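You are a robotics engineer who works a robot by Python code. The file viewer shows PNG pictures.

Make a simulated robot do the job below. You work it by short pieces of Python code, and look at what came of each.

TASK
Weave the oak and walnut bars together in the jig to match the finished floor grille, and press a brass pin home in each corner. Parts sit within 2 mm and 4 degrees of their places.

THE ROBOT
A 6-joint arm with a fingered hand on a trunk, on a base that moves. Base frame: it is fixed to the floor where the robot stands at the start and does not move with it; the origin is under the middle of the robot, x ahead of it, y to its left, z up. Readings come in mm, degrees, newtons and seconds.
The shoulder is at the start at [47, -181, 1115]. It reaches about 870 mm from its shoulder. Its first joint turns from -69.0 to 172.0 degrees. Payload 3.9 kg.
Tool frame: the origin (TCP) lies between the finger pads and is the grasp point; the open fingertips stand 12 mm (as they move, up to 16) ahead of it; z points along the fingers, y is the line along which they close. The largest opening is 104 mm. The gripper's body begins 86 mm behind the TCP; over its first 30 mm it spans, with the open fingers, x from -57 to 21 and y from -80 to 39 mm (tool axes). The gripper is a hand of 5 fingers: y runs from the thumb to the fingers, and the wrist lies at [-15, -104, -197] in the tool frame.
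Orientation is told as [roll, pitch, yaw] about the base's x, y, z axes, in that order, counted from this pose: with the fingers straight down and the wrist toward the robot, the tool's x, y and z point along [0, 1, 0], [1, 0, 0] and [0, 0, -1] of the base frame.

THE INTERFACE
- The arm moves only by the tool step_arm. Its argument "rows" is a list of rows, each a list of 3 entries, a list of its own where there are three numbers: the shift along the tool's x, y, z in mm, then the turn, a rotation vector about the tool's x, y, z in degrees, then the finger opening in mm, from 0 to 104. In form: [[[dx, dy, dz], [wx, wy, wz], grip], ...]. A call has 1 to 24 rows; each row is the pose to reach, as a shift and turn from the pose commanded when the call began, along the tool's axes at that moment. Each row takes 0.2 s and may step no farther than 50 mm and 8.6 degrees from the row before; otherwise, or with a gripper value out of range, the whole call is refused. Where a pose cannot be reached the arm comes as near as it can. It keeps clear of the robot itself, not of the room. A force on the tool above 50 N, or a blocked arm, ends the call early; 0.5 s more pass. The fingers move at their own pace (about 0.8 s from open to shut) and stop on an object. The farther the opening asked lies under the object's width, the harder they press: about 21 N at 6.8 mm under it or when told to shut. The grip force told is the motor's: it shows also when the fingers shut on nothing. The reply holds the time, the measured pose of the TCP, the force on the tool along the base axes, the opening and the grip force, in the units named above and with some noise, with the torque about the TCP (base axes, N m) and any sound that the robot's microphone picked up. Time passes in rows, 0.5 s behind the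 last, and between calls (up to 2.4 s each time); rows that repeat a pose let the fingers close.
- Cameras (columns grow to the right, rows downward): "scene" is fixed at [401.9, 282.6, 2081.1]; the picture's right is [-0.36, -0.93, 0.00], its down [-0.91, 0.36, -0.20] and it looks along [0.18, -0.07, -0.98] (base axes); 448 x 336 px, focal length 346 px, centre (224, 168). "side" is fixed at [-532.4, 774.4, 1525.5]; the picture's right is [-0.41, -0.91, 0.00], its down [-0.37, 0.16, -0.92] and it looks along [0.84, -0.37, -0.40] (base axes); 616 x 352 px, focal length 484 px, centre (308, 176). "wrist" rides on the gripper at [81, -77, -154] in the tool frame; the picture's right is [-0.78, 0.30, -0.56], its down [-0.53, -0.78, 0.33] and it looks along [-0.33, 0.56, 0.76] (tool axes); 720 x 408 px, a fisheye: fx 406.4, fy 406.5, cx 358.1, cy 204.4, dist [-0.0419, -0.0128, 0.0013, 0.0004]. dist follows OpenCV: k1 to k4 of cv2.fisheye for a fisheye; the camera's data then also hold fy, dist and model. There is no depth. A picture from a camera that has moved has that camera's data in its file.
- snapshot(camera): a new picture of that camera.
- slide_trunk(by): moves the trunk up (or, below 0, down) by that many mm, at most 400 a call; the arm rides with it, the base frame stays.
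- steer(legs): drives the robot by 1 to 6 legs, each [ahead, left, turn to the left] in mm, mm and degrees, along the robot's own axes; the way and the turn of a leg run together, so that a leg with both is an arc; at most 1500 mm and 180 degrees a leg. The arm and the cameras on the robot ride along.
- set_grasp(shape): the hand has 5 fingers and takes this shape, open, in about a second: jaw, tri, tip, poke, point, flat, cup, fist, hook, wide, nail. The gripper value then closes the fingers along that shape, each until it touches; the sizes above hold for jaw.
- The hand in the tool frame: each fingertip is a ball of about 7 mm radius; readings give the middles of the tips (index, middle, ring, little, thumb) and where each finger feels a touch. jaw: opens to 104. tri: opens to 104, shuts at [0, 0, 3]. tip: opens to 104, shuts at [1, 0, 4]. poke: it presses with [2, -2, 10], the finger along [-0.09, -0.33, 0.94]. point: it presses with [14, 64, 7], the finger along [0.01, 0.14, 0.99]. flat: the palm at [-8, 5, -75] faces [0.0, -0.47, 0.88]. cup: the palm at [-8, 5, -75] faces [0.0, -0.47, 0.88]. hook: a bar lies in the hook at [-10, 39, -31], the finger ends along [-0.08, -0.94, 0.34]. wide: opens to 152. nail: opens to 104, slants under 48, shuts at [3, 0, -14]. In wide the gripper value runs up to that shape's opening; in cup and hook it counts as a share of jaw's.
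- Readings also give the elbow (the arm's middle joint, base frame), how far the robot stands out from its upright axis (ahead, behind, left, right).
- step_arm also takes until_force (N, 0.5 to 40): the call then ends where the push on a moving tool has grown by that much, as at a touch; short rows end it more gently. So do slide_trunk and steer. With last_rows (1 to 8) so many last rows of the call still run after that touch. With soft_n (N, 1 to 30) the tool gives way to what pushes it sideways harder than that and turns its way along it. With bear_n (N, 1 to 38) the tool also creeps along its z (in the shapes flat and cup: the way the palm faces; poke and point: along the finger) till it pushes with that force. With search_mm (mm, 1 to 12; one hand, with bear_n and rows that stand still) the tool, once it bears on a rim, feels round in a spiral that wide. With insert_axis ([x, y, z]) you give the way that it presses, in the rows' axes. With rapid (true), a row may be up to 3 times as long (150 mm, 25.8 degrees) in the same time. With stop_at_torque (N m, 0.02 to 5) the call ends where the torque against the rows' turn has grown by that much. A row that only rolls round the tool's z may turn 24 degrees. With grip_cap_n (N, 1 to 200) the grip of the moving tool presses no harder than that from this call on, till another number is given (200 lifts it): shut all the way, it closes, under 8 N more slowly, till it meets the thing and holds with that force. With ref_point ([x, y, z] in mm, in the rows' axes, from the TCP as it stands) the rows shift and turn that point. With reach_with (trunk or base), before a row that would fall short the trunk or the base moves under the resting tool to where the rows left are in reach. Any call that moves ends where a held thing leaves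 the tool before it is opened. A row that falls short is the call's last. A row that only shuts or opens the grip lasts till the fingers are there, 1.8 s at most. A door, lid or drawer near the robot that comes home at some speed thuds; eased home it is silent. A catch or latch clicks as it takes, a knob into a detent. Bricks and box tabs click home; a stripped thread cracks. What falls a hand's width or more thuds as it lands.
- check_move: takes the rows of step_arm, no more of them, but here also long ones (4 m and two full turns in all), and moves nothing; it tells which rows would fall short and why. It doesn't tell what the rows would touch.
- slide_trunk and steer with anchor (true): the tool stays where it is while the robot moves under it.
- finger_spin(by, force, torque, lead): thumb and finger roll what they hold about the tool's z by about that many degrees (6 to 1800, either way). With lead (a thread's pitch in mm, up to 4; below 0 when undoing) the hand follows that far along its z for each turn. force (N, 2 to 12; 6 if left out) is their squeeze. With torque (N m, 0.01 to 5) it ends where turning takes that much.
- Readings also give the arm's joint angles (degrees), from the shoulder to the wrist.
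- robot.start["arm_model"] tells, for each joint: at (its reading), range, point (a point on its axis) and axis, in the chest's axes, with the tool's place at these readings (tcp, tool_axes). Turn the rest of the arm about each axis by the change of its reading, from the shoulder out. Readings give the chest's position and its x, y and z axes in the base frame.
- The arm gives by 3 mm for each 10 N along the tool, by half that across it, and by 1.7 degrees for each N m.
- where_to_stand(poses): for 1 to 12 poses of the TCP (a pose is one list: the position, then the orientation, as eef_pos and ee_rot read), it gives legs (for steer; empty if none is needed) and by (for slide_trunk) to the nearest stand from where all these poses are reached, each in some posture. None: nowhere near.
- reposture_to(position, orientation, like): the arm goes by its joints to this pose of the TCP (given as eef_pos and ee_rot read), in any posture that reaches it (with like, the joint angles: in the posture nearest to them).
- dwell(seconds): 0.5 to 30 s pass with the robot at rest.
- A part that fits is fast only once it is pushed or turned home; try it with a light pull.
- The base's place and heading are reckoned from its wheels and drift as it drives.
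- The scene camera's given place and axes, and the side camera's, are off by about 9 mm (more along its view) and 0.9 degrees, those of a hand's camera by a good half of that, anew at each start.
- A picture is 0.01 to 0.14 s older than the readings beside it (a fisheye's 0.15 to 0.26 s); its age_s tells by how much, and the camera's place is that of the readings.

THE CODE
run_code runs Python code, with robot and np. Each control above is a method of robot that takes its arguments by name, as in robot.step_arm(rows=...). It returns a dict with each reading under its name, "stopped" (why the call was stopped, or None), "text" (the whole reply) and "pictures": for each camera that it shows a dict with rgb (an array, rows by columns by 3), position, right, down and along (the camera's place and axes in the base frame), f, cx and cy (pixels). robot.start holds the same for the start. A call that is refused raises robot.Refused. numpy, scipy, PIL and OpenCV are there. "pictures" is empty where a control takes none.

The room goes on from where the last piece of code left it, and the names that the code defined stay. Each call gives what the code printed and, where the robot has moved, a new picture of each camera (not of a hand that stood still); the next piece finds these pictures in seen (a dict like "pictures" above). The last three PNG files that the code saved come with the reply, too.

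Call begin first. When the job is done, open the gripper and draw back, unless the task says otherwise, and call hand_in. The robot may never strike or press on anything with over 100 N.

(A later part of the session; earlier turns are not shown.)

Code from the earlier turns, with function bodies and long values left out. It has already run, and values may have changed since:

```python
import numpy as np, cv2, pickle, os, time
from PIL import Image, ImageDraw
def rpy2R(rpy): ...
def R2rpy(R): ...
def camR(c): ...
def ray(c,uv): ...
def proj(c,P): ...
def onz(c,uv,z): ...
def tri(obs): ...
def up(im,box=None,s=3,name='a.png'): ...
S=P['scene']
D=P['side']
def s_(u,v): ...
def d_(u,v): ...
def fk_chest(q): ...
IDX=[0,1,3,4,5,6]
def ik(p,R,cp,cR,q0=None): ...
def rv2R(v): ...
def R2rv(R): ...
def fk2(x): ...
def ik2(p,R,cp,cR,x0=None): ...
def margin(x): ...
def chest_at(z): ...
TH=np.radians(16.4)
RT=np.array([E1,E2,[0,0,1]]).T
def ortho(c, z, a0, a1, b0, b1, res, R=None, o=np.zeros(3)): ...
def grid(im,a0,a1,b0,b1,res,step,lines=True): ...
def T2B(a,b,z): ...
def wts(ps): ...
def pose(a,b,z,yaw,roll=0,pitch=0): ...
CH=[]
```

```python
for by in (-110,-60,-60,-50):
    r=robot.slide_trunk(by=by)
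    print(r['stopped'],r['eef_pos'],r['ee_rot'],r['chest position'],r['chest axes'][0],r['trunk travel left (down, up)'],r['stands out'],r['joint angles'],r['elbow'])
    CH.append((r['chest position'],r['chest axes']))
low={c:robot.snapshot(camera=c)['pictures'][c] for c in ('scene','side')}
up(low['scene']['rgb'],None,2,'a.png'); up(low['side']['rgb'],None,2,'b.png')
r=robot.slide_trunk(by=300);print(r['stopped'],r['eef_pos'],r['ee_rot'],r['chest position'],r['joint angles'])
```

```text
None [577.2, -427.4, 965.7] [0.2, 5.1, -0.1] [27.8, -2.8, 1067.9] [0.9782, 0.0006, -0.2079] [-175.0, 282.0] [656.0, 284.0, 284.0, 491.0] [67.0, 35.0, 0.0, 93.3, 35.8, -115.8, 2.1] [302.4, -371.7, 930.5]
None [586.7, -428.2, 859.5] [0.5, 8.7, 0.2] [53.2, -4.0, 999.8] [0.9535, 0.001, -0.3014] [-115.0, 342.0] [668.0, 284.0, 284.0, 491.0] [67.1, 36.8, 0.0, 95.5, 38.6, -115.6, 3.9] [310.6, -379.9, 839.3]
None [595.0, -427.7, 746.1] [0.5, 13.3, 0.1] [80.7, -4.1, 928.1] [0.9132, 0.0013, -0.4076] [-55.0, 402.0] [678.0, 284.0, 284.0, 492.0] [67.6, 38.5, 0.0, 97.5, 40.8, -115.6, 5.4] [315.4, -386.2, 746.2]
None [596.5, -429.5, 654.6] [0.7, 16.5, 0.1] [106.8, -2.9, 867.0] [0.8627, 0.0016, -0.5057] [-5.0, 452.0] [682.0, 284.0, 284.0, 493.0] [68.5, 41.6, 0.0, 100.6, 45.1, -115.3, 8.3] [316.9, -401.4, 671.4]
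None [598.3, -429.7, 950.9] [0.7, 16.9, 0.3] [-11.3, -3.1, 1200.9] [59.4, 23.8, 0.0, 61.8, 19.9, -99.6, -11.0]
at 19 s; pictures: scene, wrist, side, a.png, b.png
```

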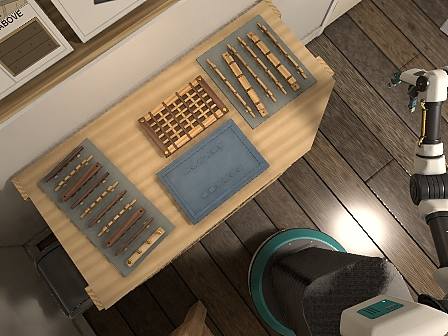

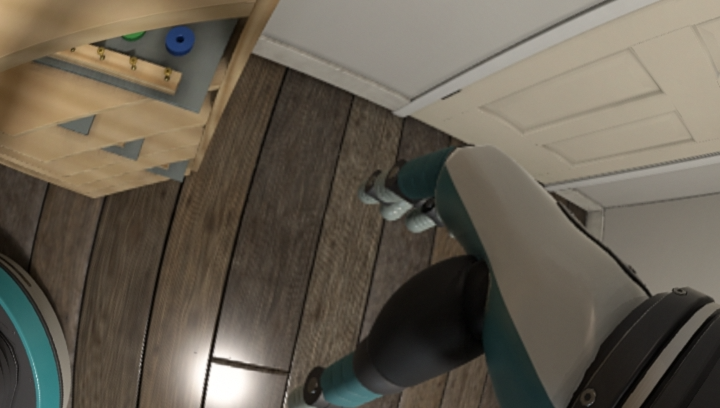

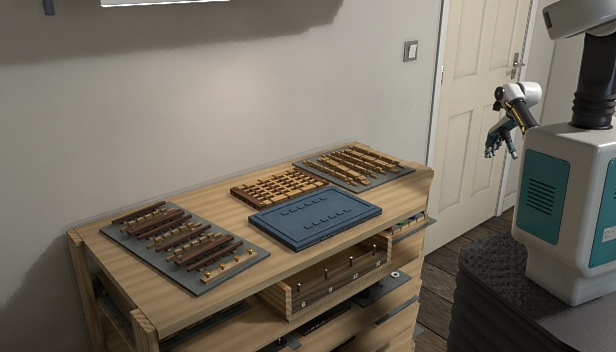

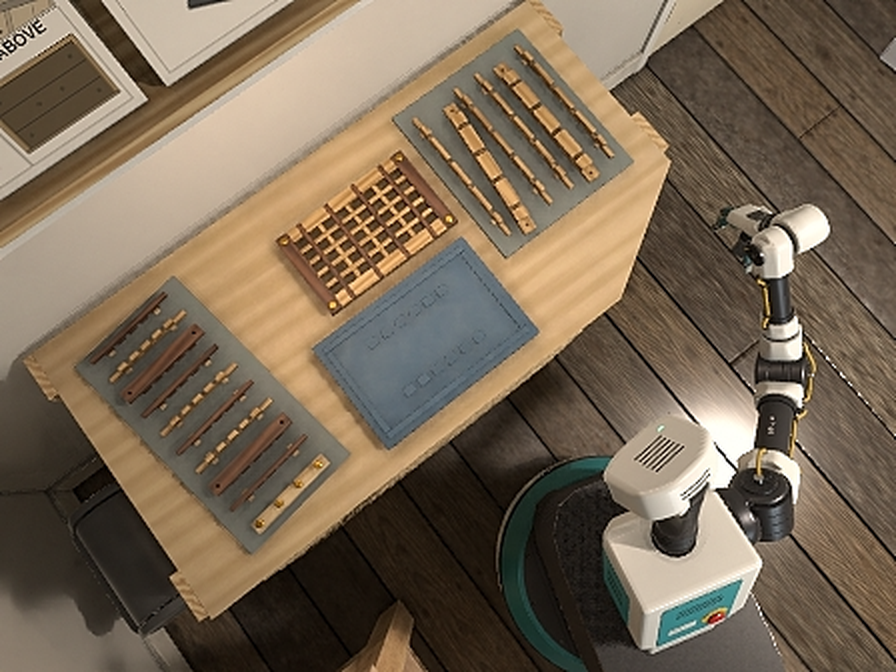

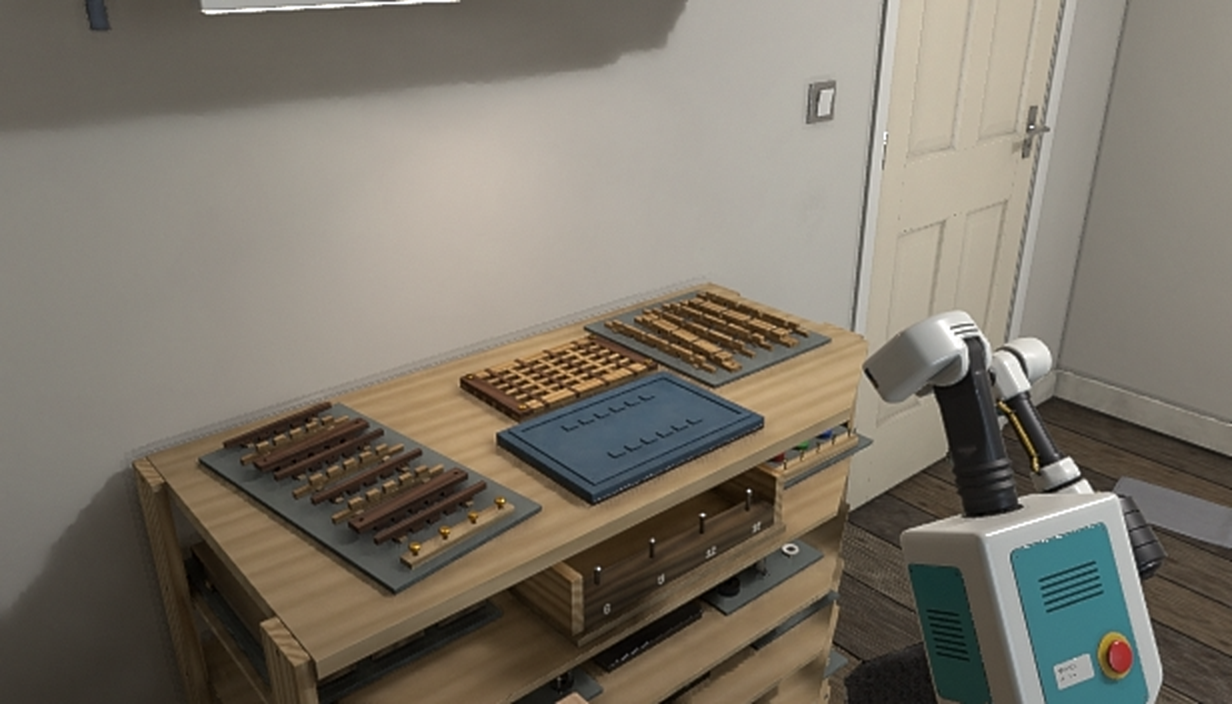

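```python
src = r'''
def chest_at(z):
    zz=[867,928.1,999.8,1067.9,1120.2,1184.7,1221.5,1321.0,1360]; xs=[106.8,80.7,53.2,27.8,9.3,-7,-15.4,-28.5,-30]; pt=[30.4,24.05,17.54,12.0,8.23,4.4,2.8,0.29,0]
    return np.array([np.interp(z,zz,xs),-2.5,z]), rv2R([0,np.radians(np.interp(z,zz,pt)),0])
ST={}
def upd(r):
    if 'eef_pos' in r:
        ST['r']=r; ST['p']=np.array(r['eef_pos']); ST['R']=rpy2R(r['ee_rot'])
    return r
def brief(r=None):
    r=r or ST['r']
    known=set(robot.start.keys())
    ex={k:v for k,v in r.items() if k not in known}
    print('t',r['time_s'],'T',RT.T@np.array(r['eef_pos']),'rpyT',R2rpy(RT.T@rpy2R(r['ee_rot'])),'F',RT.T@np.array(r['force']),'M',RT.T@np.array(r['moment']),'w',r['grip_width'],'ff',r['finger_force'],'stop',r['stopped'],ex if ex else '')
def full(r=None):
    r=r or ST['r']; brief(r); b=r['robot x, y, heading']
    print('  q',r['joint angles'],'base T',(RT.T@[b[0],b[1],0])[:2],'h',round(b[2]-np.degrees(TH),1),'chest z',r['chest position'][2],'elbowT',RT.T@r['elbow'])
def rows_to(wps,g,p0=None,R0_=None,v=30,w=7.):
    p0=ST['p'] if p0 is None else p0; Ra=ST['R'] if R0_ is None else R0_
    rows=[]; pc,Rc=p0,Ra
    for p,R in wps:
        rv=R2rv(Rc.T@R); n=int(max(1,np.ceil(np.linalg.norm(p-pc)/v),np.ceil(np.degrees(np.linalg.norm(rv))/w)))
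        for i in range(1,n+1):
            pi=pc+(p-pc)*i/n; Ri=Rc@rv2R(rv*i/n)
            rows.append((pi,Ri))
        pc,Rc=p,R
    return rows
def rel(rows,p0,Ra,g):
    return [[[float(x) for x in Ra.T@(p-p0)],[float(x) for x in np.degrees(R2rv(Ra.T@R))],float(g)] for p,R in rows]
def path(wps,g=None,v=30,w=7.,hold=0,**kw):
    g=ST['g'] if g is None else g; ST['g']=g
    rows=rows_to(wps,g,v=v,w=w); rows+= [rows[-1]]*hold
    p0,Ra=ST['p'],ST['R']
    while rows:
        ch,rows=rows[:24],rows[24:]
        r=upd(robot.step_arm(rows=rel(ch,p0,Ra,g),**kw))
        if r['stopped']: print('STOPPED',r['stopped']); break
        p0,Ra=ch[-1]
    return r
def go(p,R=None,g=None,**kw):
    return path([(np.array(p,float),ST['R'] if R is None else R)],g,**kw)
def chk(wps):
    rows=rel([(np.array(p,float),R) for p,R in wps],ST['p'],ST['R'],ST['g'])
    r=robot.check_move(rows=rows); return r['text']
def RTool(yaw,roll=0,pitch=0): return RT@rv2R([0,0,np.radians(yaw)])@rpy2R([roll,pitch,0])
def T2B(a,b,z): return RT@np.array([a,b,z],float)
def snap(c='wrist'): return robot.snapshot(camera=c)['pictures'][c]
'''
open('h5.py','w').write(src); exec(src)
ST['g']=104
for i in range(5):
    r=upd(robot.dwell(seconds=0.5)); print(r['eef_pos'],r['ee_rot'],r['force'],r['joint angles'])
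print(chk([(np.array([520,-380,1000.]),rpy2R([0,0,0]))]))
r=go([520,-380,1000.],rpy2R([0,0,0])); print(r['text']); 
c=r['pictures'].get('wrist'); print(r['pictures'].keys())
```

```text
[598.6, -430.3, 951.4] [0.7, 16.9, 0.3] [-0.5, 0.1, -0.7] [59.5, 23.9, 0.0, 61.9, 19.9, -99.6, -11.0]
[598.6, -430.4, 951.7] [0.7, 16.9, 0.3] [0.0, 0.2, 0.7] [59.5, 23.9, 0.0, 61.9, 20.0, -99.6, -11.0]
[598.6, -430.4, 951.8] [0.7, 16.9, 0.3] [0.5, -0.4, -0.6] [59.5, 23.9, 0.0, 62.0, 20.0, -99.7, -10.9]
[598.6, -430.4, 951.9] [0.7, 16.8, 0.3] [0.6, 0.0, 0.2] [59.5, 23.9, 0.0, 62.0, 20.0, -99.7, -10.9]
[598.6, -430.4, 951.9] [0.7, 16.8, 0.3] [0.7, 0.1, -0.4] [59.5, 23.9, 0.0, 62.0, 20.0, -99.7, -10.9]
every row is in reach
fingertips at the last pose, as now bent (base frame): [[576.0, -372.0, 999.0], [577.0, -389.0, 998.0], [577.0, -406.0, 1002.0], [575.0, -421.0, 1021.0], [459.0, -378.0, 1000.0]]
time_s: 23.5
eef_pos: [517.9, -378.3, 1003.6]
ee_rot: [-0.4, 0.0, 0.1]
force: [0.8, -0.1, 0.4]
moment: [-0.02, -0.03, 0.0]
grip_width: 103.9
finger_force: 0.1
shape: jaw
fingertips: [[4.8, 57.6, 3.0], [-10.9, 59.3, 3.6], [-27.9, 58.9, 0.0], [-43.7, 57.4, -19.6], [0.0, -58.1, 2.5]]
joint angles: [33.7, 37.4, 0.0, 112.5, 37.5, -101.0, 13.2]
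elbow: [181.8, -383.0, 990.6]
joints allow a turn about the tool's z of: [60.0, -70.0]
trunk travel left (down, up): [-305.0, 152.0]
robot x, y, heading: [0.1, -1.5, 0.1]
stands out: [594.0, 284.0, 284.0, 459.0]
chest position: [-11.7, -4.0, 1200.7]
chest axes: [[0.998, 0.0002, -0.0629], [0.0, 1.0, 0.0033], [0.0629, -0.0033, 0.998]]
dict_keys([])
at 24 s; pictures: scene, wrist, side
```

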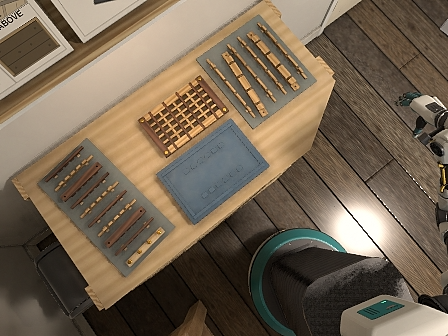

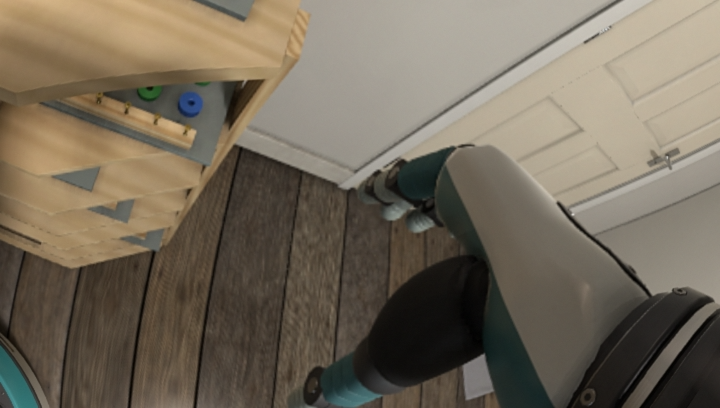

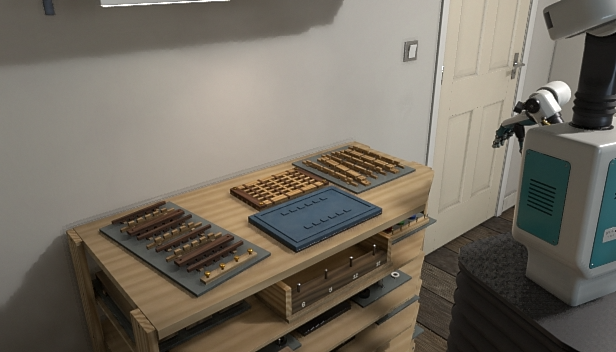

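```python
src = r'''
def base_T():
    b=ST['r']['robot x, y, heading']; t=RT.T@[b[0],b[1],0]; return t[0],t[1],b[2]-np.degrees(TH)
def drive(a,b,h,order='tm',**kw):
    a0,b0,h0=base_T(); dh=h-h0
    hh=np.radians(h if order=='tm' else h0); d=np.array([a-a0,b-b0])
    mv=[float(d[0]*np.cos(hh)+d[1]*np.sin(hh)),float(-d[0]*np.sin(hh)+d[1]*np.cos(hh)),0.]
    tn=[0.,0.,float(dh)]
    legs=[l for l in ([tn,mv] if order=='tm' else [mv,tn]) if max(abs(x) for x in l)>1]
    if not legs: return ST['r']
    r=upd(robot.steer(legs=legs,**kw))
    if r['stopped']: print('STEER STOPPED',r['stopped'])
    return r
def trunk(z,**kw):
    d=z-ST['r']['chest position'][2]
    r=upd(robot.slide_trunk(by=float(np.clip(d,-400,400)),**kw))
    if r['stopped']: print('TRUNK STOPPED',r['stopped'])
    return r
'''
open('h6.py','w').write(src); exec(src)
r=drive(100,0,35); full(); print(r['text'])
```

```text
t 27.5 T [ 745.06  -11.53 1002.4 ] rpyT [ 0.   0.1 35.3] F [-0.68 -0.53  0.2 ] M [ 0.01 -0.03 -0.03] w 103.9 ff 0.1 stop None 
  q [33.5, 37.9, 0.0, 112.3, 38.3, -100.6, 13.6] base T [100.24   1.98] h 35.3 chest z 1201.8 elbowT [ 475.18 -209.17  988.3 ]
time_s: 27.5
eef_pos: [718.0, 199.3, 1002.4]
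ee_rot: [0.0, 0.1, 51.7]
force: [-0.5, -0.7, 0.2]
moment: [0.02, -0.03, -0.03]
grip_width: 103.9
finger_force: 0.1
shape: jaw
fingertips: [[4.8, 57.6, 3.0], [-10.9, 59.3, 3.6], [-27.9, 58.9, 0.0], [-43.7, 57.4, -19.6], [0.0, -58.1, 2.5]]
joint angles: [33.5, 37.9, 0.0, 112.3, 38.3, -100.6, 13.6]
elbow: [514.9, -66.5, 988.3]
trunk travel left (down, up): [-306.0, 151.0]
robot x, y, heading: [95.6, 30.2, 51.7]
stands out: [595.0, 314.0, 284.0, 462.0]
chest position: [95.6, 17.3, 1201.8]
chest axes: [[0.6214, 0.7809, -0.0639], [-0.7823, 0.6229, 0.004], [0.0429, 0.0475, 0.9979]]
at 28 s; pictures: scene, wrist, side
```

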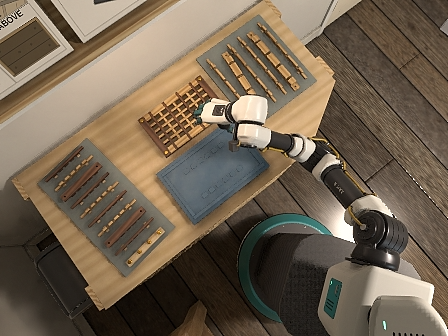

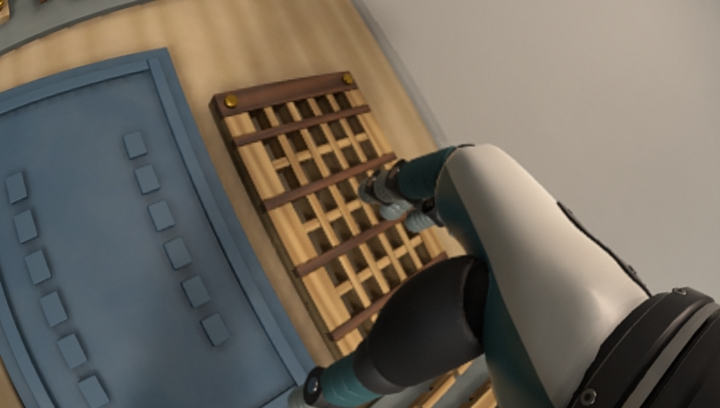

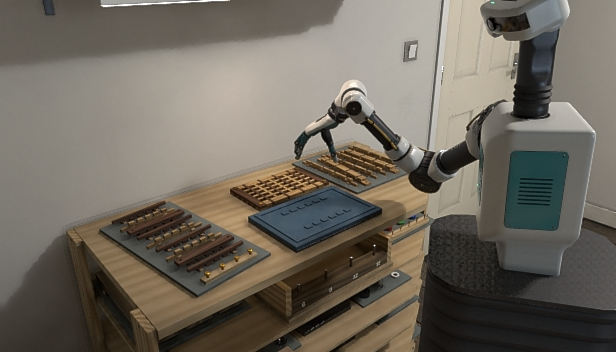

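```python
src = r'''
def cur_chest():
    r=ST['r']; cR=np.array(r['chest axes']).T; U,_,V=np.linalg.svd(cR); return np.array(r['chest position']),U@V
def qnow(): return np.array(ST['r']['joint angles'])[IDX]
def reach(p,R):
    cp,cR=cur_chest(); x,e=ik2(p,R,cp,cR,qnow()); m,j=margin(x); el=cR@fk2(x)[2][2]+cp
    return (m if e<1 else -99),j,x,RT.T@el
def keep(tag=''):
    r=upd(robot.dwell(seconds=0.5)); c=dict(snap()); c['tp']=ST['p'].copy(); c['tR']=ST['R'].copy(); c['tag']=tag; c['base']=r['robot x, y, heading']; c['q']=r['joint angles']; c['w']=r['grip_width']; c['tips']=r['fingertips']
    V.append(c); os.makedirs('views',exist_ok=True); pickle.dump(c,open('views/%04d.pkl'%(len(V)-1),'wb')); return len(V)-1
def look(a,b,z,yaw,roll=0,pitch=0,tag=''):
    p=T2B(a,b,z); R=RTool(yaw,roll,pitch); m,j,x,el=reach(p,R)
    if m<2 or (el[2]<905 and el[0]>440): print('skip',(a,b,z,yaw,roll,pitch),round(m),j,el); return None
    go(p,R); return keep(tag)
def sheet(ids,name='a.png',cols=2,s=1.):
    ims=[V[i]['rgb'] for i in ids if i is not None]; ids=[i for i in ids if i is not None]; h,w=ims[0].shape[:2]; rws=(len(ims)+cols-1)//cols
    I=Image.new('RGB',(w*cols,h*rws))
    for k,im in enumerate(ims):
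        J=Image.fromarray(im); ImageDraw.Draw(J).text((3,3),str(ids[k]),fill=(255,255,0)); I.paste(J,((k%cols)*w,(k//cols)*h))
    if s!=1: I=I.resize((int(I.width*s),int(I.height*s)),Image.LANCZOS)
    I.save(name)
'''
open('h7.py','w').write(src); exec(src)
V=[]
ids=[keep('jig')]
for a in [(680,-30,960,35),(640,-60,930,0),(700,-100,930,0),(620,-30,930,-30),(700,-60,930,60),(740,20,930,80),(740,-80,920,35,0,-15),(660,-20,900,35,0,10)]:
    ids.append(look(*a,tag='jig')); 
full()
sheet(ids[:4],'a.png'); sheet(ids[4:],'b.png')
c=V[0]; print(c['tR'].T@(c['position']-c['tp']), c['tR'].T@camR(c))
```

```text
skip (620, -30, 930, -30, 0, 0) -1 4 [335.88 -63.64 894.04]
skip (740, -80, 920, 35, 0, -15) -99 2 [ 433.13 -391.79 1173.88]
t 41.1 T [661.94 -18.76 902.1 ] rpyT [-0.2  9.5 35.1] F [0.18 2.03 3.4 ] M [ 0.11 -0.11  0.04] w 103.8 ff 0.0 stop None {'mean force': [0.42, 1.73, 1.98], 'touch': [[5.4, 60.4, 7.5], [-12.8, 58.5, 9.2], None, None, None]}
  q [16.6, 33.6, 0.0, 121.7, 33.0, -102.2, 17.1] base T [100.24   1.98] h 35.3 chest z 1200.7 elbowT [ 406.9  -230.05  936.7 ]
[  78.79  -75.44 -153.74] [[-0.78 -0.53 -0.33]
 [ 0.29 -0.78  0.56]
 [-0.56  0.33  0.76]]
at 41 s; pictures: scene, wrist, side, a.png, b.png
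```

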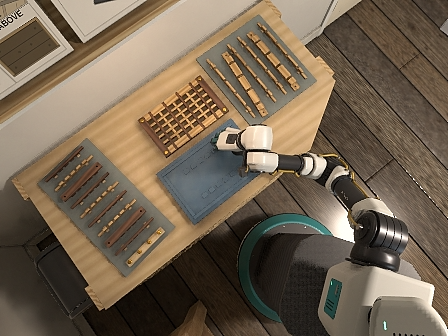

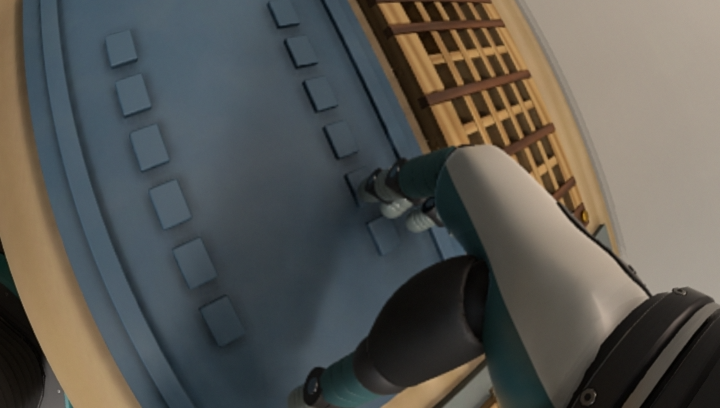

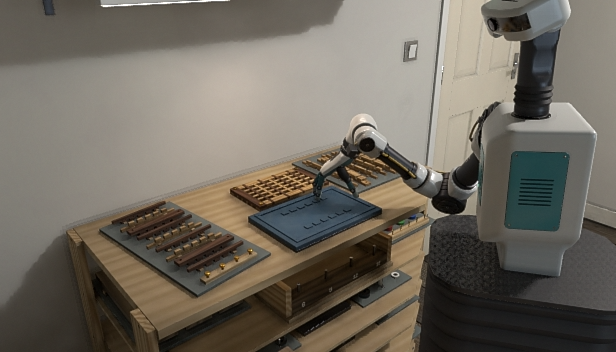

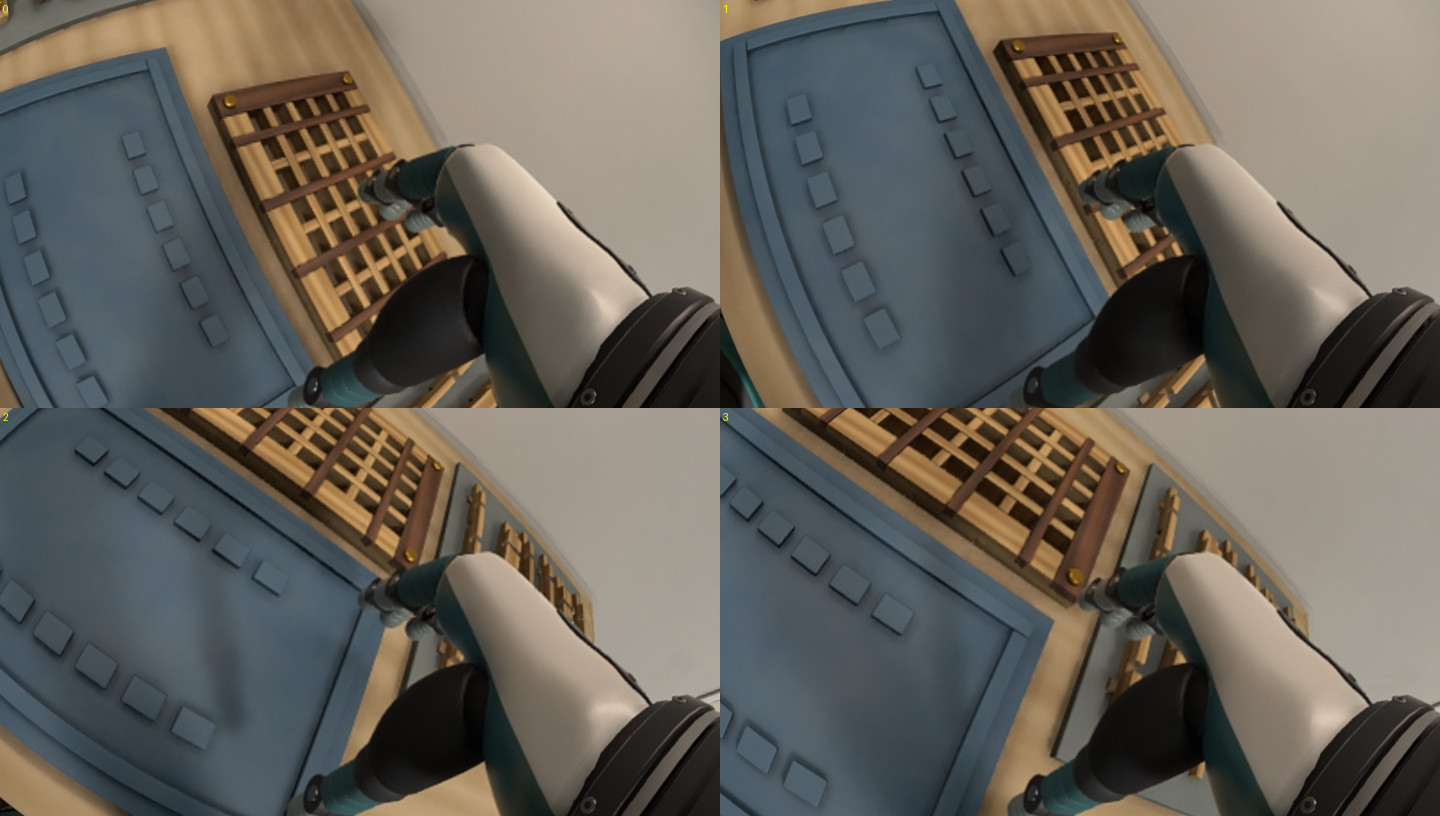

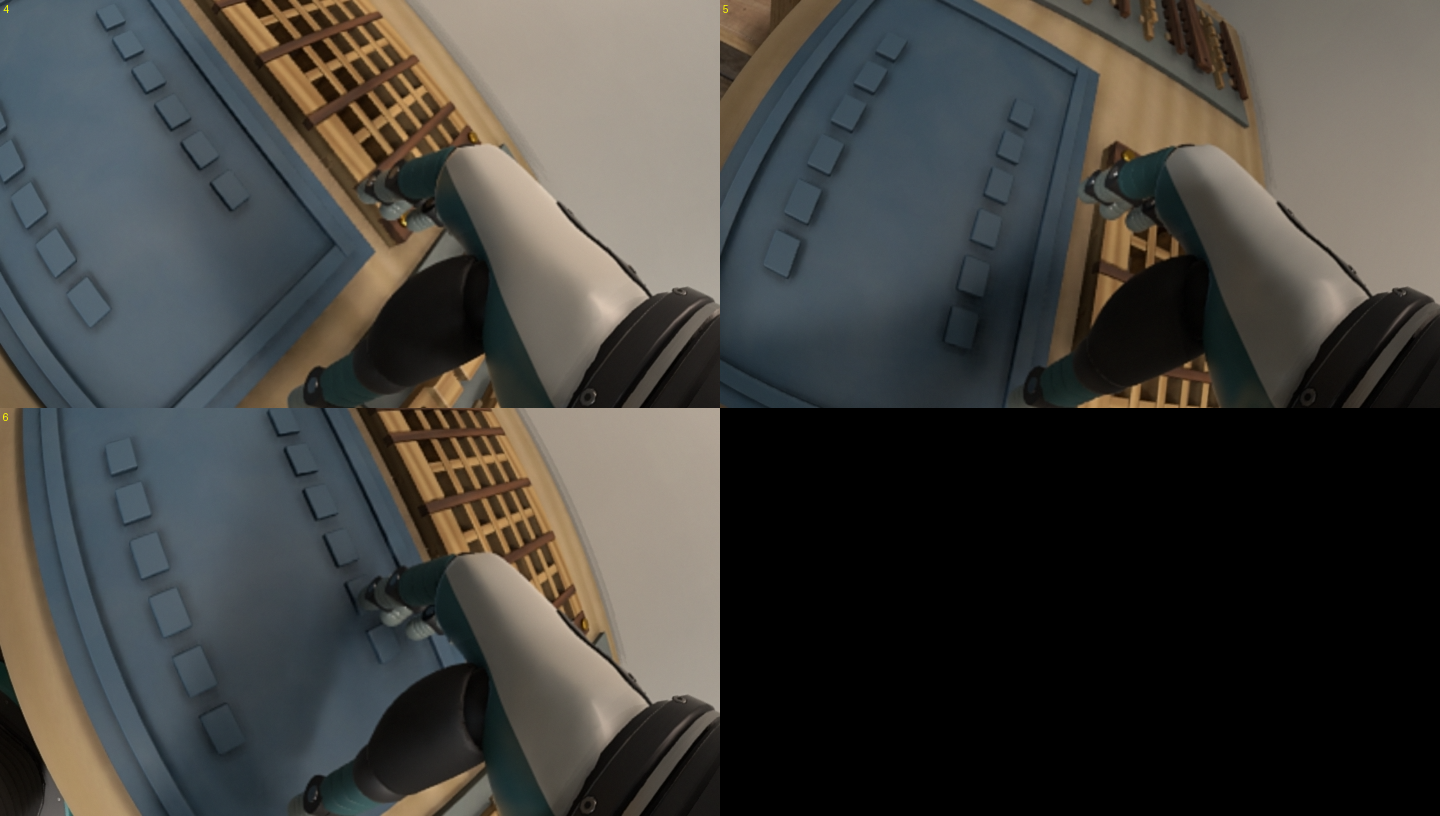

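```python
r=go(ST['p']+[0,0,60],RTool(35)); full()
obs={'n6':[(0,(92,391)),(1,(161,329)),(2,(193,319)),(3,(85,374)),(4,(89,301)),(6,(222,320))],
'n5':[(0,(71,351)),(1,(138,281)),(2,(144,288)),(3,(38,339)),(4,(56,252)),(6,(195,263))],
'f6':[(0,(215,329)),(1,(297,257)),(2,(270,168)),(3,(173,204)),(4,(230,190)),(5,(241,327))],
'f1':[(0,(134,145)),(1,(209,75)),(2,(90,40)),(4,(111,17)),(5,(302,112)),(6,(285,12))],
'pinFR':[(2,(410,146)),(3,(355,168)),(4,(400,222))],
'pinBR':[(2,(437,58)),(3,(401,59)),(4,(473,137)),(6,(584,216))]}
for k,o in obs.items():
    p,e=tri([(V[i],np.array(uv,float)) for i,uv in o]); print(k,RT.T@p,np.array(e))
```

```text
t 42.1 T [661.05 -19.64 960.7 ] rpyT [-0.1  0.7 35.1] F [ 0.29 -1.13 -0.3 ] M [ 0.   -0.02 -0.02] w 103.0 ff 0.1 stop None {"joints allow a turn about the tool's z of": [30.0, -80.0]}
  q [13.8, 46.8, 0.0, 130.7, 40.8, -94.0, 28.2] base T [100.21   1.88] h 35.3 chest z 1200.7 elbowT [ 420.54 -288.89  982.5 ]
n6 [602.11  -8.95 873.5 ] [0.57 3.   1.   2.99 2.51 3.67]
n5 [602.43  20.87 874.39] [0.68 2.36 1.56 3.51 2.37 4.22]
f6 [708.47  -8.51 869.07] [1.65 1.14 0.68 2.98 1.82 1.86]
f1 [707.13 141.37 872.94] [1.28 1.67 3.34 1.07 0.94 2.62]
pinFR [798.82 -96.68 873.16] [1.79 3.23 4.95]
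pinBR [942.47 -97.7  873.27] [0.76 2.34 1.02 1.92]
at 42 s; pictures: scene, wrist, side
```

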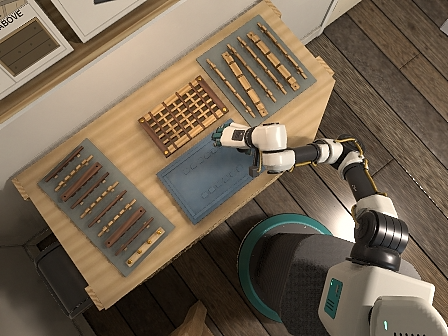

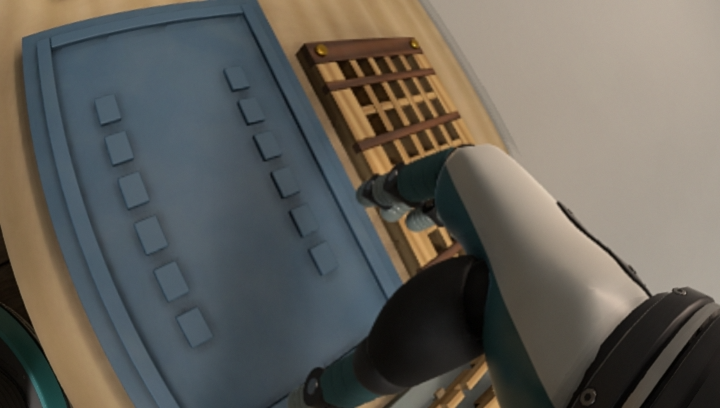

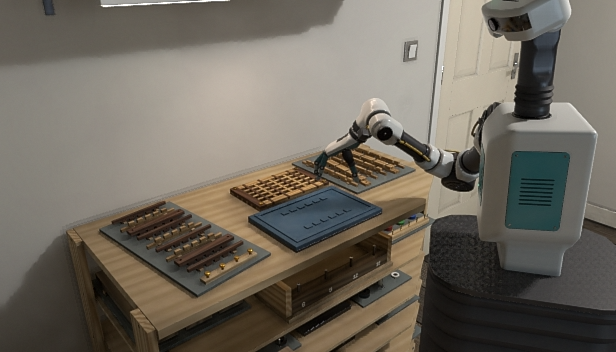

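```python
for i,c in enumerate(V): print(i,RT.T@c['tp'],R2rpy(RT.T@c['tR']),c['tR'].T@(c['position']-c['tp']),np.degrees(R2rv(c['tR'].T@camR(c))),c['q'])
up(V[3]['rgb'],(0,0,440,280),3.2,'a.png')
up(V[2]['rgb'],(0,100,440,408),3.2,'b.png')
```

```text
0 [ 742.89  -11.83 1003.1 ] [-0.1  0.  35.3] [  78.79  -75.44 -153.74] [-38.56  38.54 143.71] [33.5, 37.9, 0.0, 112.5, 38.3, -100.7, 13.6]
1 [677.78 -30.09 959.2 ] [ 0.2  0.  34.9] [  78.15  -75.38 -154.03] [-38.66  38.49 143.61] [12.2, 52.3, 0.0, 127.8, 44.1, -87.4, 29.2]
2 [643.16 -59.51 930.5 ] [-0.2 -0.1 -0. ] [  80.51  -75.33 -153.21] [-38.81  38.43 143.63] [10.2, 29.1, 0.0, 132.7, 6.4, -109.1, 43.1]
3 [700.24 -99.35 930.5 ] [ 0.4  0.1 -0.1] [  81.12  -75.94 -152.21] [-38.48  38.53 143.52] [4.7, 52.9, 0.0, 125.6, 26.0, -93.1, 57.8]
4 [699.22 -82.27 928.6 ] [ 0.1  0.4 20.9] [  80.29  -76.25 -152.83] [-38.64  38.61 143.61] [-7.5, 75.2, 0.0, 125.9, 42.1, -66.4, 55.1]
5 [738.79  17.83 930.  ] [-0.1  0.  79.8] [  79.3   -75.95 -153.04] [-38.45  38.48 143.51] [34.9, 36.7, 0.0, 96.4, 62.1, -95.9, -31.6]
6 [661.94 -18.76 902.1 ] [-0.2  9.5 35.1] [  79.46  -76.24 -153.19] [-38.48  38.49 143.64] [16.6, 33.6, 0.0, 121.7, 33.0, -102.2, 17.1]
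at 42 s; pictures: a.png, b.png
```

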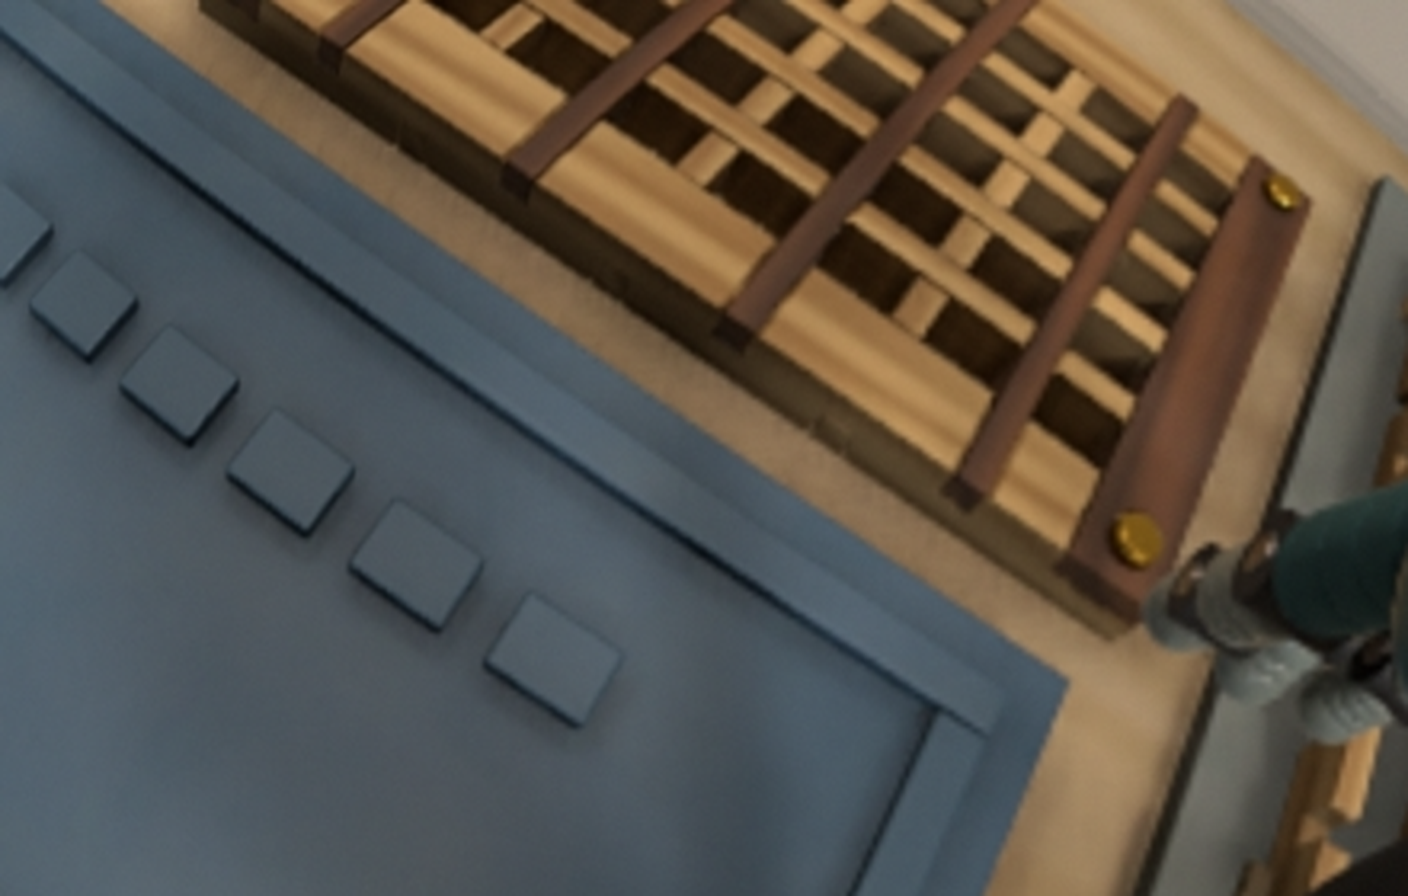

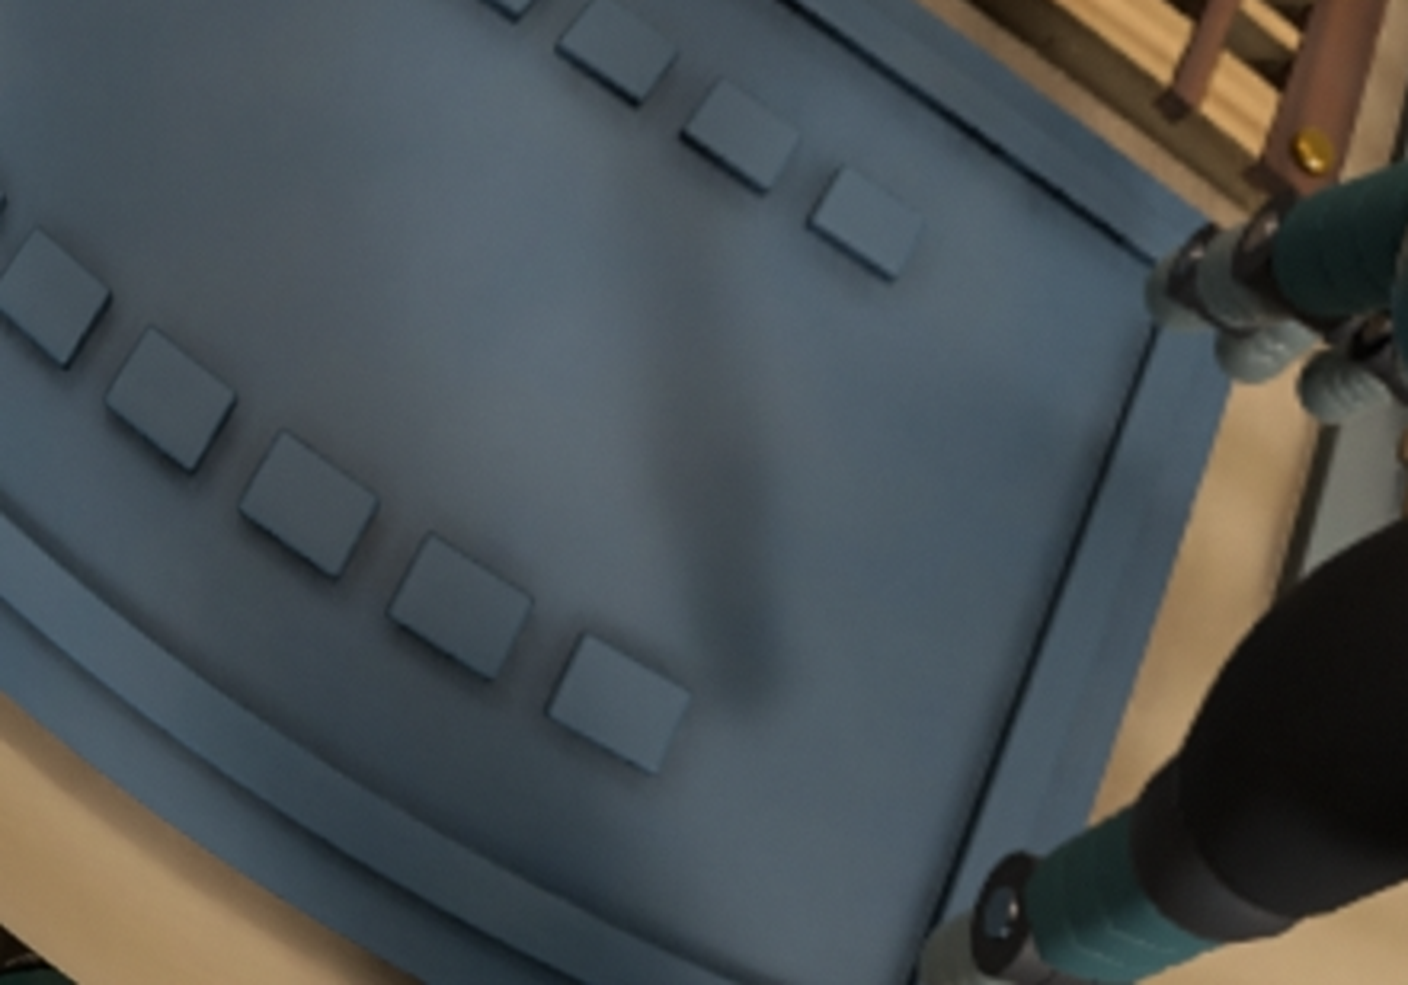

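```python
ref=None
for i in range(10):
    r=upd(robot.dwell(seconds=1.0)); c=snap()
    g=cv2.cvtColor(c['rgb'],cv2.COLOR_RGB2GRAY).astype(np.float32)[20:340,40:340]
    if ref is None: ref=g
    sh,_=cv2.phaseCorrelate(ref,g,cv2.createHanningWindow(g.shape[::-1],cv2.CV_32F))
    print(r['time_s'],r['eef_pos'],r['ee_rot'],c['position'],ST['R'].T@(c['position']-ST['p']),np.degrees(R2rv(ST['R'].T@camR(c))),np.array(sh),r['chest position'],r['joint angles'])
```

```text
43.1 [640.1, 167.8, 959.7] [0.2, 0.3, 51.5] [ 531.1  159.2 1113.3] [  80.48  -75.39 -152.93] [-38.7   38.41 143.63] [0. 0.] [92.3, 16.8, 1200.7] [13.0, 47.8, 0.0, 130.8, 41.2, -92.4, 29.0]
44.1 [640.2, 167.7, 959.7] [0.2, 0.3, 51.5] [ 531.1  159.2 1113.3] [  80.63  -75.37 -152.93] [-38.71  38.39 143.62] [ 0.01 -0.48] [92.3, 16.8, 1200.7] [13.0, 47.8, 0.0, 130.8, 41.2, -92.5, 28.9]
45.1 [640.2, 167.7, 959.7] [0.2, 0.3, 51.5] [ 531.1  159.2 1113.3] [  80.63  -75.37 -152.93] [-38.71  38.39 143.62] [ 0.01 -0.52] [92.3, 16.8, 1200.7] [13.0, 47.8, 0.0, 130.8, 41.2, -92.5, 28.9]
46.1 [640.2, 167.7, 959.7] [0.2, 0.3, 51.5] [ 531.1  159.2 1113.3] [  80.63  -75.37 -152.93] [-38.71  38.39 143.62] [ 0.02 -0.46] [92.3, 16.8, 1200.7] [13.0, 47.8, 0.0, 130.8, 41.2, -92.5, 28.9]
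47.1 [640.2, 167.7, 959.7] [0.2, 0.3, 51.5] [ 531.1  159.2 1113.3] [  80.63  -75.37 -152.93] [-38.71  38.39 143.62] [-0.06 -0.51] [92.3, 16.8, 1200.7] [13.0, 47.8, 0.0, 130.8, 41.2, -92.5, 28.9]
48.1 [640.2, 167.7, 959.7] [0.2, 0.3, 51.5] [ 531.1  159.2 1113.3] [  80.63  -75.37 -152.93] [-38.71  38.39 143.62] [ 0.01 -0.46] [92.3, 16.8, 1200.7] [13.0, 47.8, 0.0, 130.8, 41.2, -92.5, 28.9]
49.1 [640.2, 167.7, 959.7] [0.2, 0.3, 51.5] [ 531.1  159.2 1113.3] [  80.63  -75.37 -152.93] [-38.71  38.39 143.62] [-0.08 -0.49] [92.3, 16.8, 1200.7] [13.0, 47.8, 0.0, 130.8, 41.2, -92.5, 28.9]
50.1 [640.2, 167.7, 959.7] [0.2, 0.3, 51.5] [ 531.1  159.2 1113.3] [  80.63  -75.37 -152.93] [-38.71  38.39 143.62] [-0.07 -0.52] [92.3, 16.8, 1200.7] [13.0, 47.8, 0.0, 130.8, 41.2, -92.5, 28.9]
51.1 [640.2, 167.7, 959.7] [0.2, 0.3, 51.5] [ 531.1  159.2 1113.3] [  80.63  -75.37 -152.93] [-38.71  38.39 143.62] [-0.15 -0.4 ] [92.3, 16.8, 1200.7] [13.0, 47.8, 0.0, 130.8, 41.2, -92.5, 28.9]
52.1 [640.2, 167.7, 959.7] [0.2, 0.3, 51.5] [ 531.1  159.2 1113.3] [  80.63  -75.37 -152.93] [-38.71  38.39 143.62] [-0.12 -0.45] [92.3, 16.8, 1200.7] [13.0, 47.8, 0.0, 130.8, 41.2, -92.5, 28.9]
at 52 s; pictures: scene, wrist, side
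```

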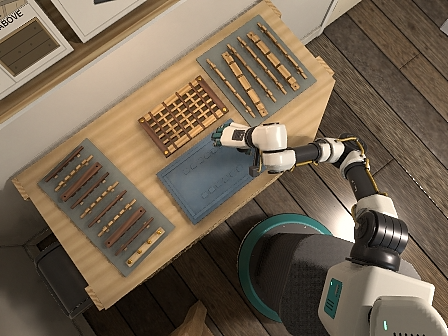

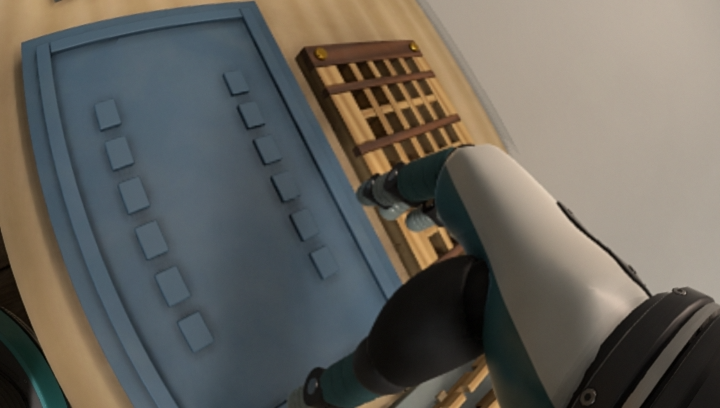

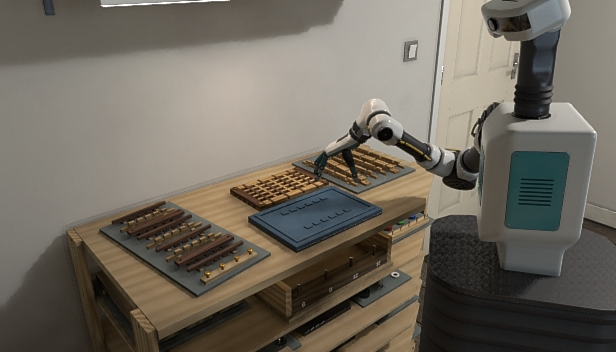

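```python
src = r'''
def plan_ok(wps,verbose=True,elmin=935):
    cp,cR=cur_chest(); x=qnow(); mm=99; 
    for p,R in rows_to(wps,0,v=25,w=6):
        x,e=ik2(p,R,cp,cR,x); m,j=margin(x); el=RT.T@(cR@fk2(x)[2][2]+cp)
        if e>1 or m<1 or (el[2]<elmin and el[0]>430):
            if verbose: print('plan bad at',RT.T@p,R2rpy(RT.T@R),'e',round(e,1),'m',round(m),j,'elbow',el)
            return False
    return True
def path(wps,g=None,v=30,w=7.,hold=0,check=True,**kw):
    g=ST['g'] if g is None else g; ST['g']=g
    rows=rows_to(wps,g,v=v,w=w); rows+= [rows[-1]]*hold
    p0,Ra=ST['p'],ST['R']
    if check:
        t=chk(wps)
        if not t.startswith('every row is in reach'): raise RuntimeError(t)
    while rows:
        ch,rows=rows[:24],rows[24:]
        r=upd(robot.step_arm(rows=rel(ch,p0,Ra,g),**kw))
        if r['stopped']: print('STOPPED',r['stopped']); break
        p0,Ra=ch[-1]
        if np.linalg.norm(ST['p']-p0)>8 and not kw: print(r['text']); raise RuntimeError('fell short')
    return r
def keep(tag='',t=1.0):
    r=upd(robot.dwell(seconds=t)); c=dict(snap()); c['tp']=ST['p'].copy(); c['tR']=ST['R'].copy(); c['tag']=tag; c['base']=r['robot x, y, heading']; c['q']=r['joint angles']; c['w']=r['grip_width']; c['tips']=r['fingertips']; c['chest']=(r['chest position'],r['chest axes'])
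    V.append(c); os.makedirs('views',exist_ok=True); pickle.dump(c,open('views/%04d.pkl'%(len(V)-1),'wb')); return len(V)-1
def look(a,b,z,yaw,roll=0,pitch=0,tag=''):
    p=T2B(a,b,z); R=RTool(yaw,roll,pitch)
    if not plan_ok([(p,R)]): return None
    try: go(p,R)
    except RuntimeError as e: print('skip',(a,b,z,yaw,roll,pitch),str(e)[:300]); return None
    return keep(tag)
'''
open('h8.py','w').write(src); exec(src)
ids=[keep('jig')]
for a in [(660,0,960,35,15,0),(660,0,965,35,-15,0),(640,20,965,35,0,-18),(660,20,965,35,0,15),(640,40,940,10),(620,20,945,-15,0,-10),(680,60,940,50),(700,60,940,75),(700,90,940,95,0,-5),(700,60,960,70,0,-15),(700,40,1010,60,10,0),(680,40,930,35)]:
    ids.append(look(*a,tag='jig')); 
full()
ids=[i for i in ids if i is not None]
sheet(ids[:6],'a.png'); sheet(ids[6:],'b.png')
```

```text
plan bad at [656.4   19.86 965.22] [-0.01  9.5  35.03] e 0.0 m -2 4 elbow [ 433.04 -141.47  940.43]
skip (620, 20, 945, -15, 0, -10) would fall short: row 1 (row 1: the arm would meet the robot's body; short by 8.0 mm and 7.0 degrees; the last pose is in reach with the trunk moved by 50.0 mm; with reach_with the robot looks for a place from which the rows are in reach)
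fingertips at the last pose, as now bent (base frame): [[646.
t 76.9 T [680.17  39.67 928.4 ] rpyT [ 0.1 -0.3 35.4] F [-0.33 -0.42 -0.2 ] M [0.05 0.02 0.  ] w 103.0 ff 0.0 stop None {'mean force': [-0.12, 0.05, -0.21]}
  q [23.1, 20.4, 0.0, 119.8, 19.9, -100.3, 9.9] base T [100.24   1.98] h 35.3 chest z 1201.0 elbowT [ 405.14 -151.03  920.7 ]
at 77 s; pictures: scene, wrist, side, a.png, b.png
```

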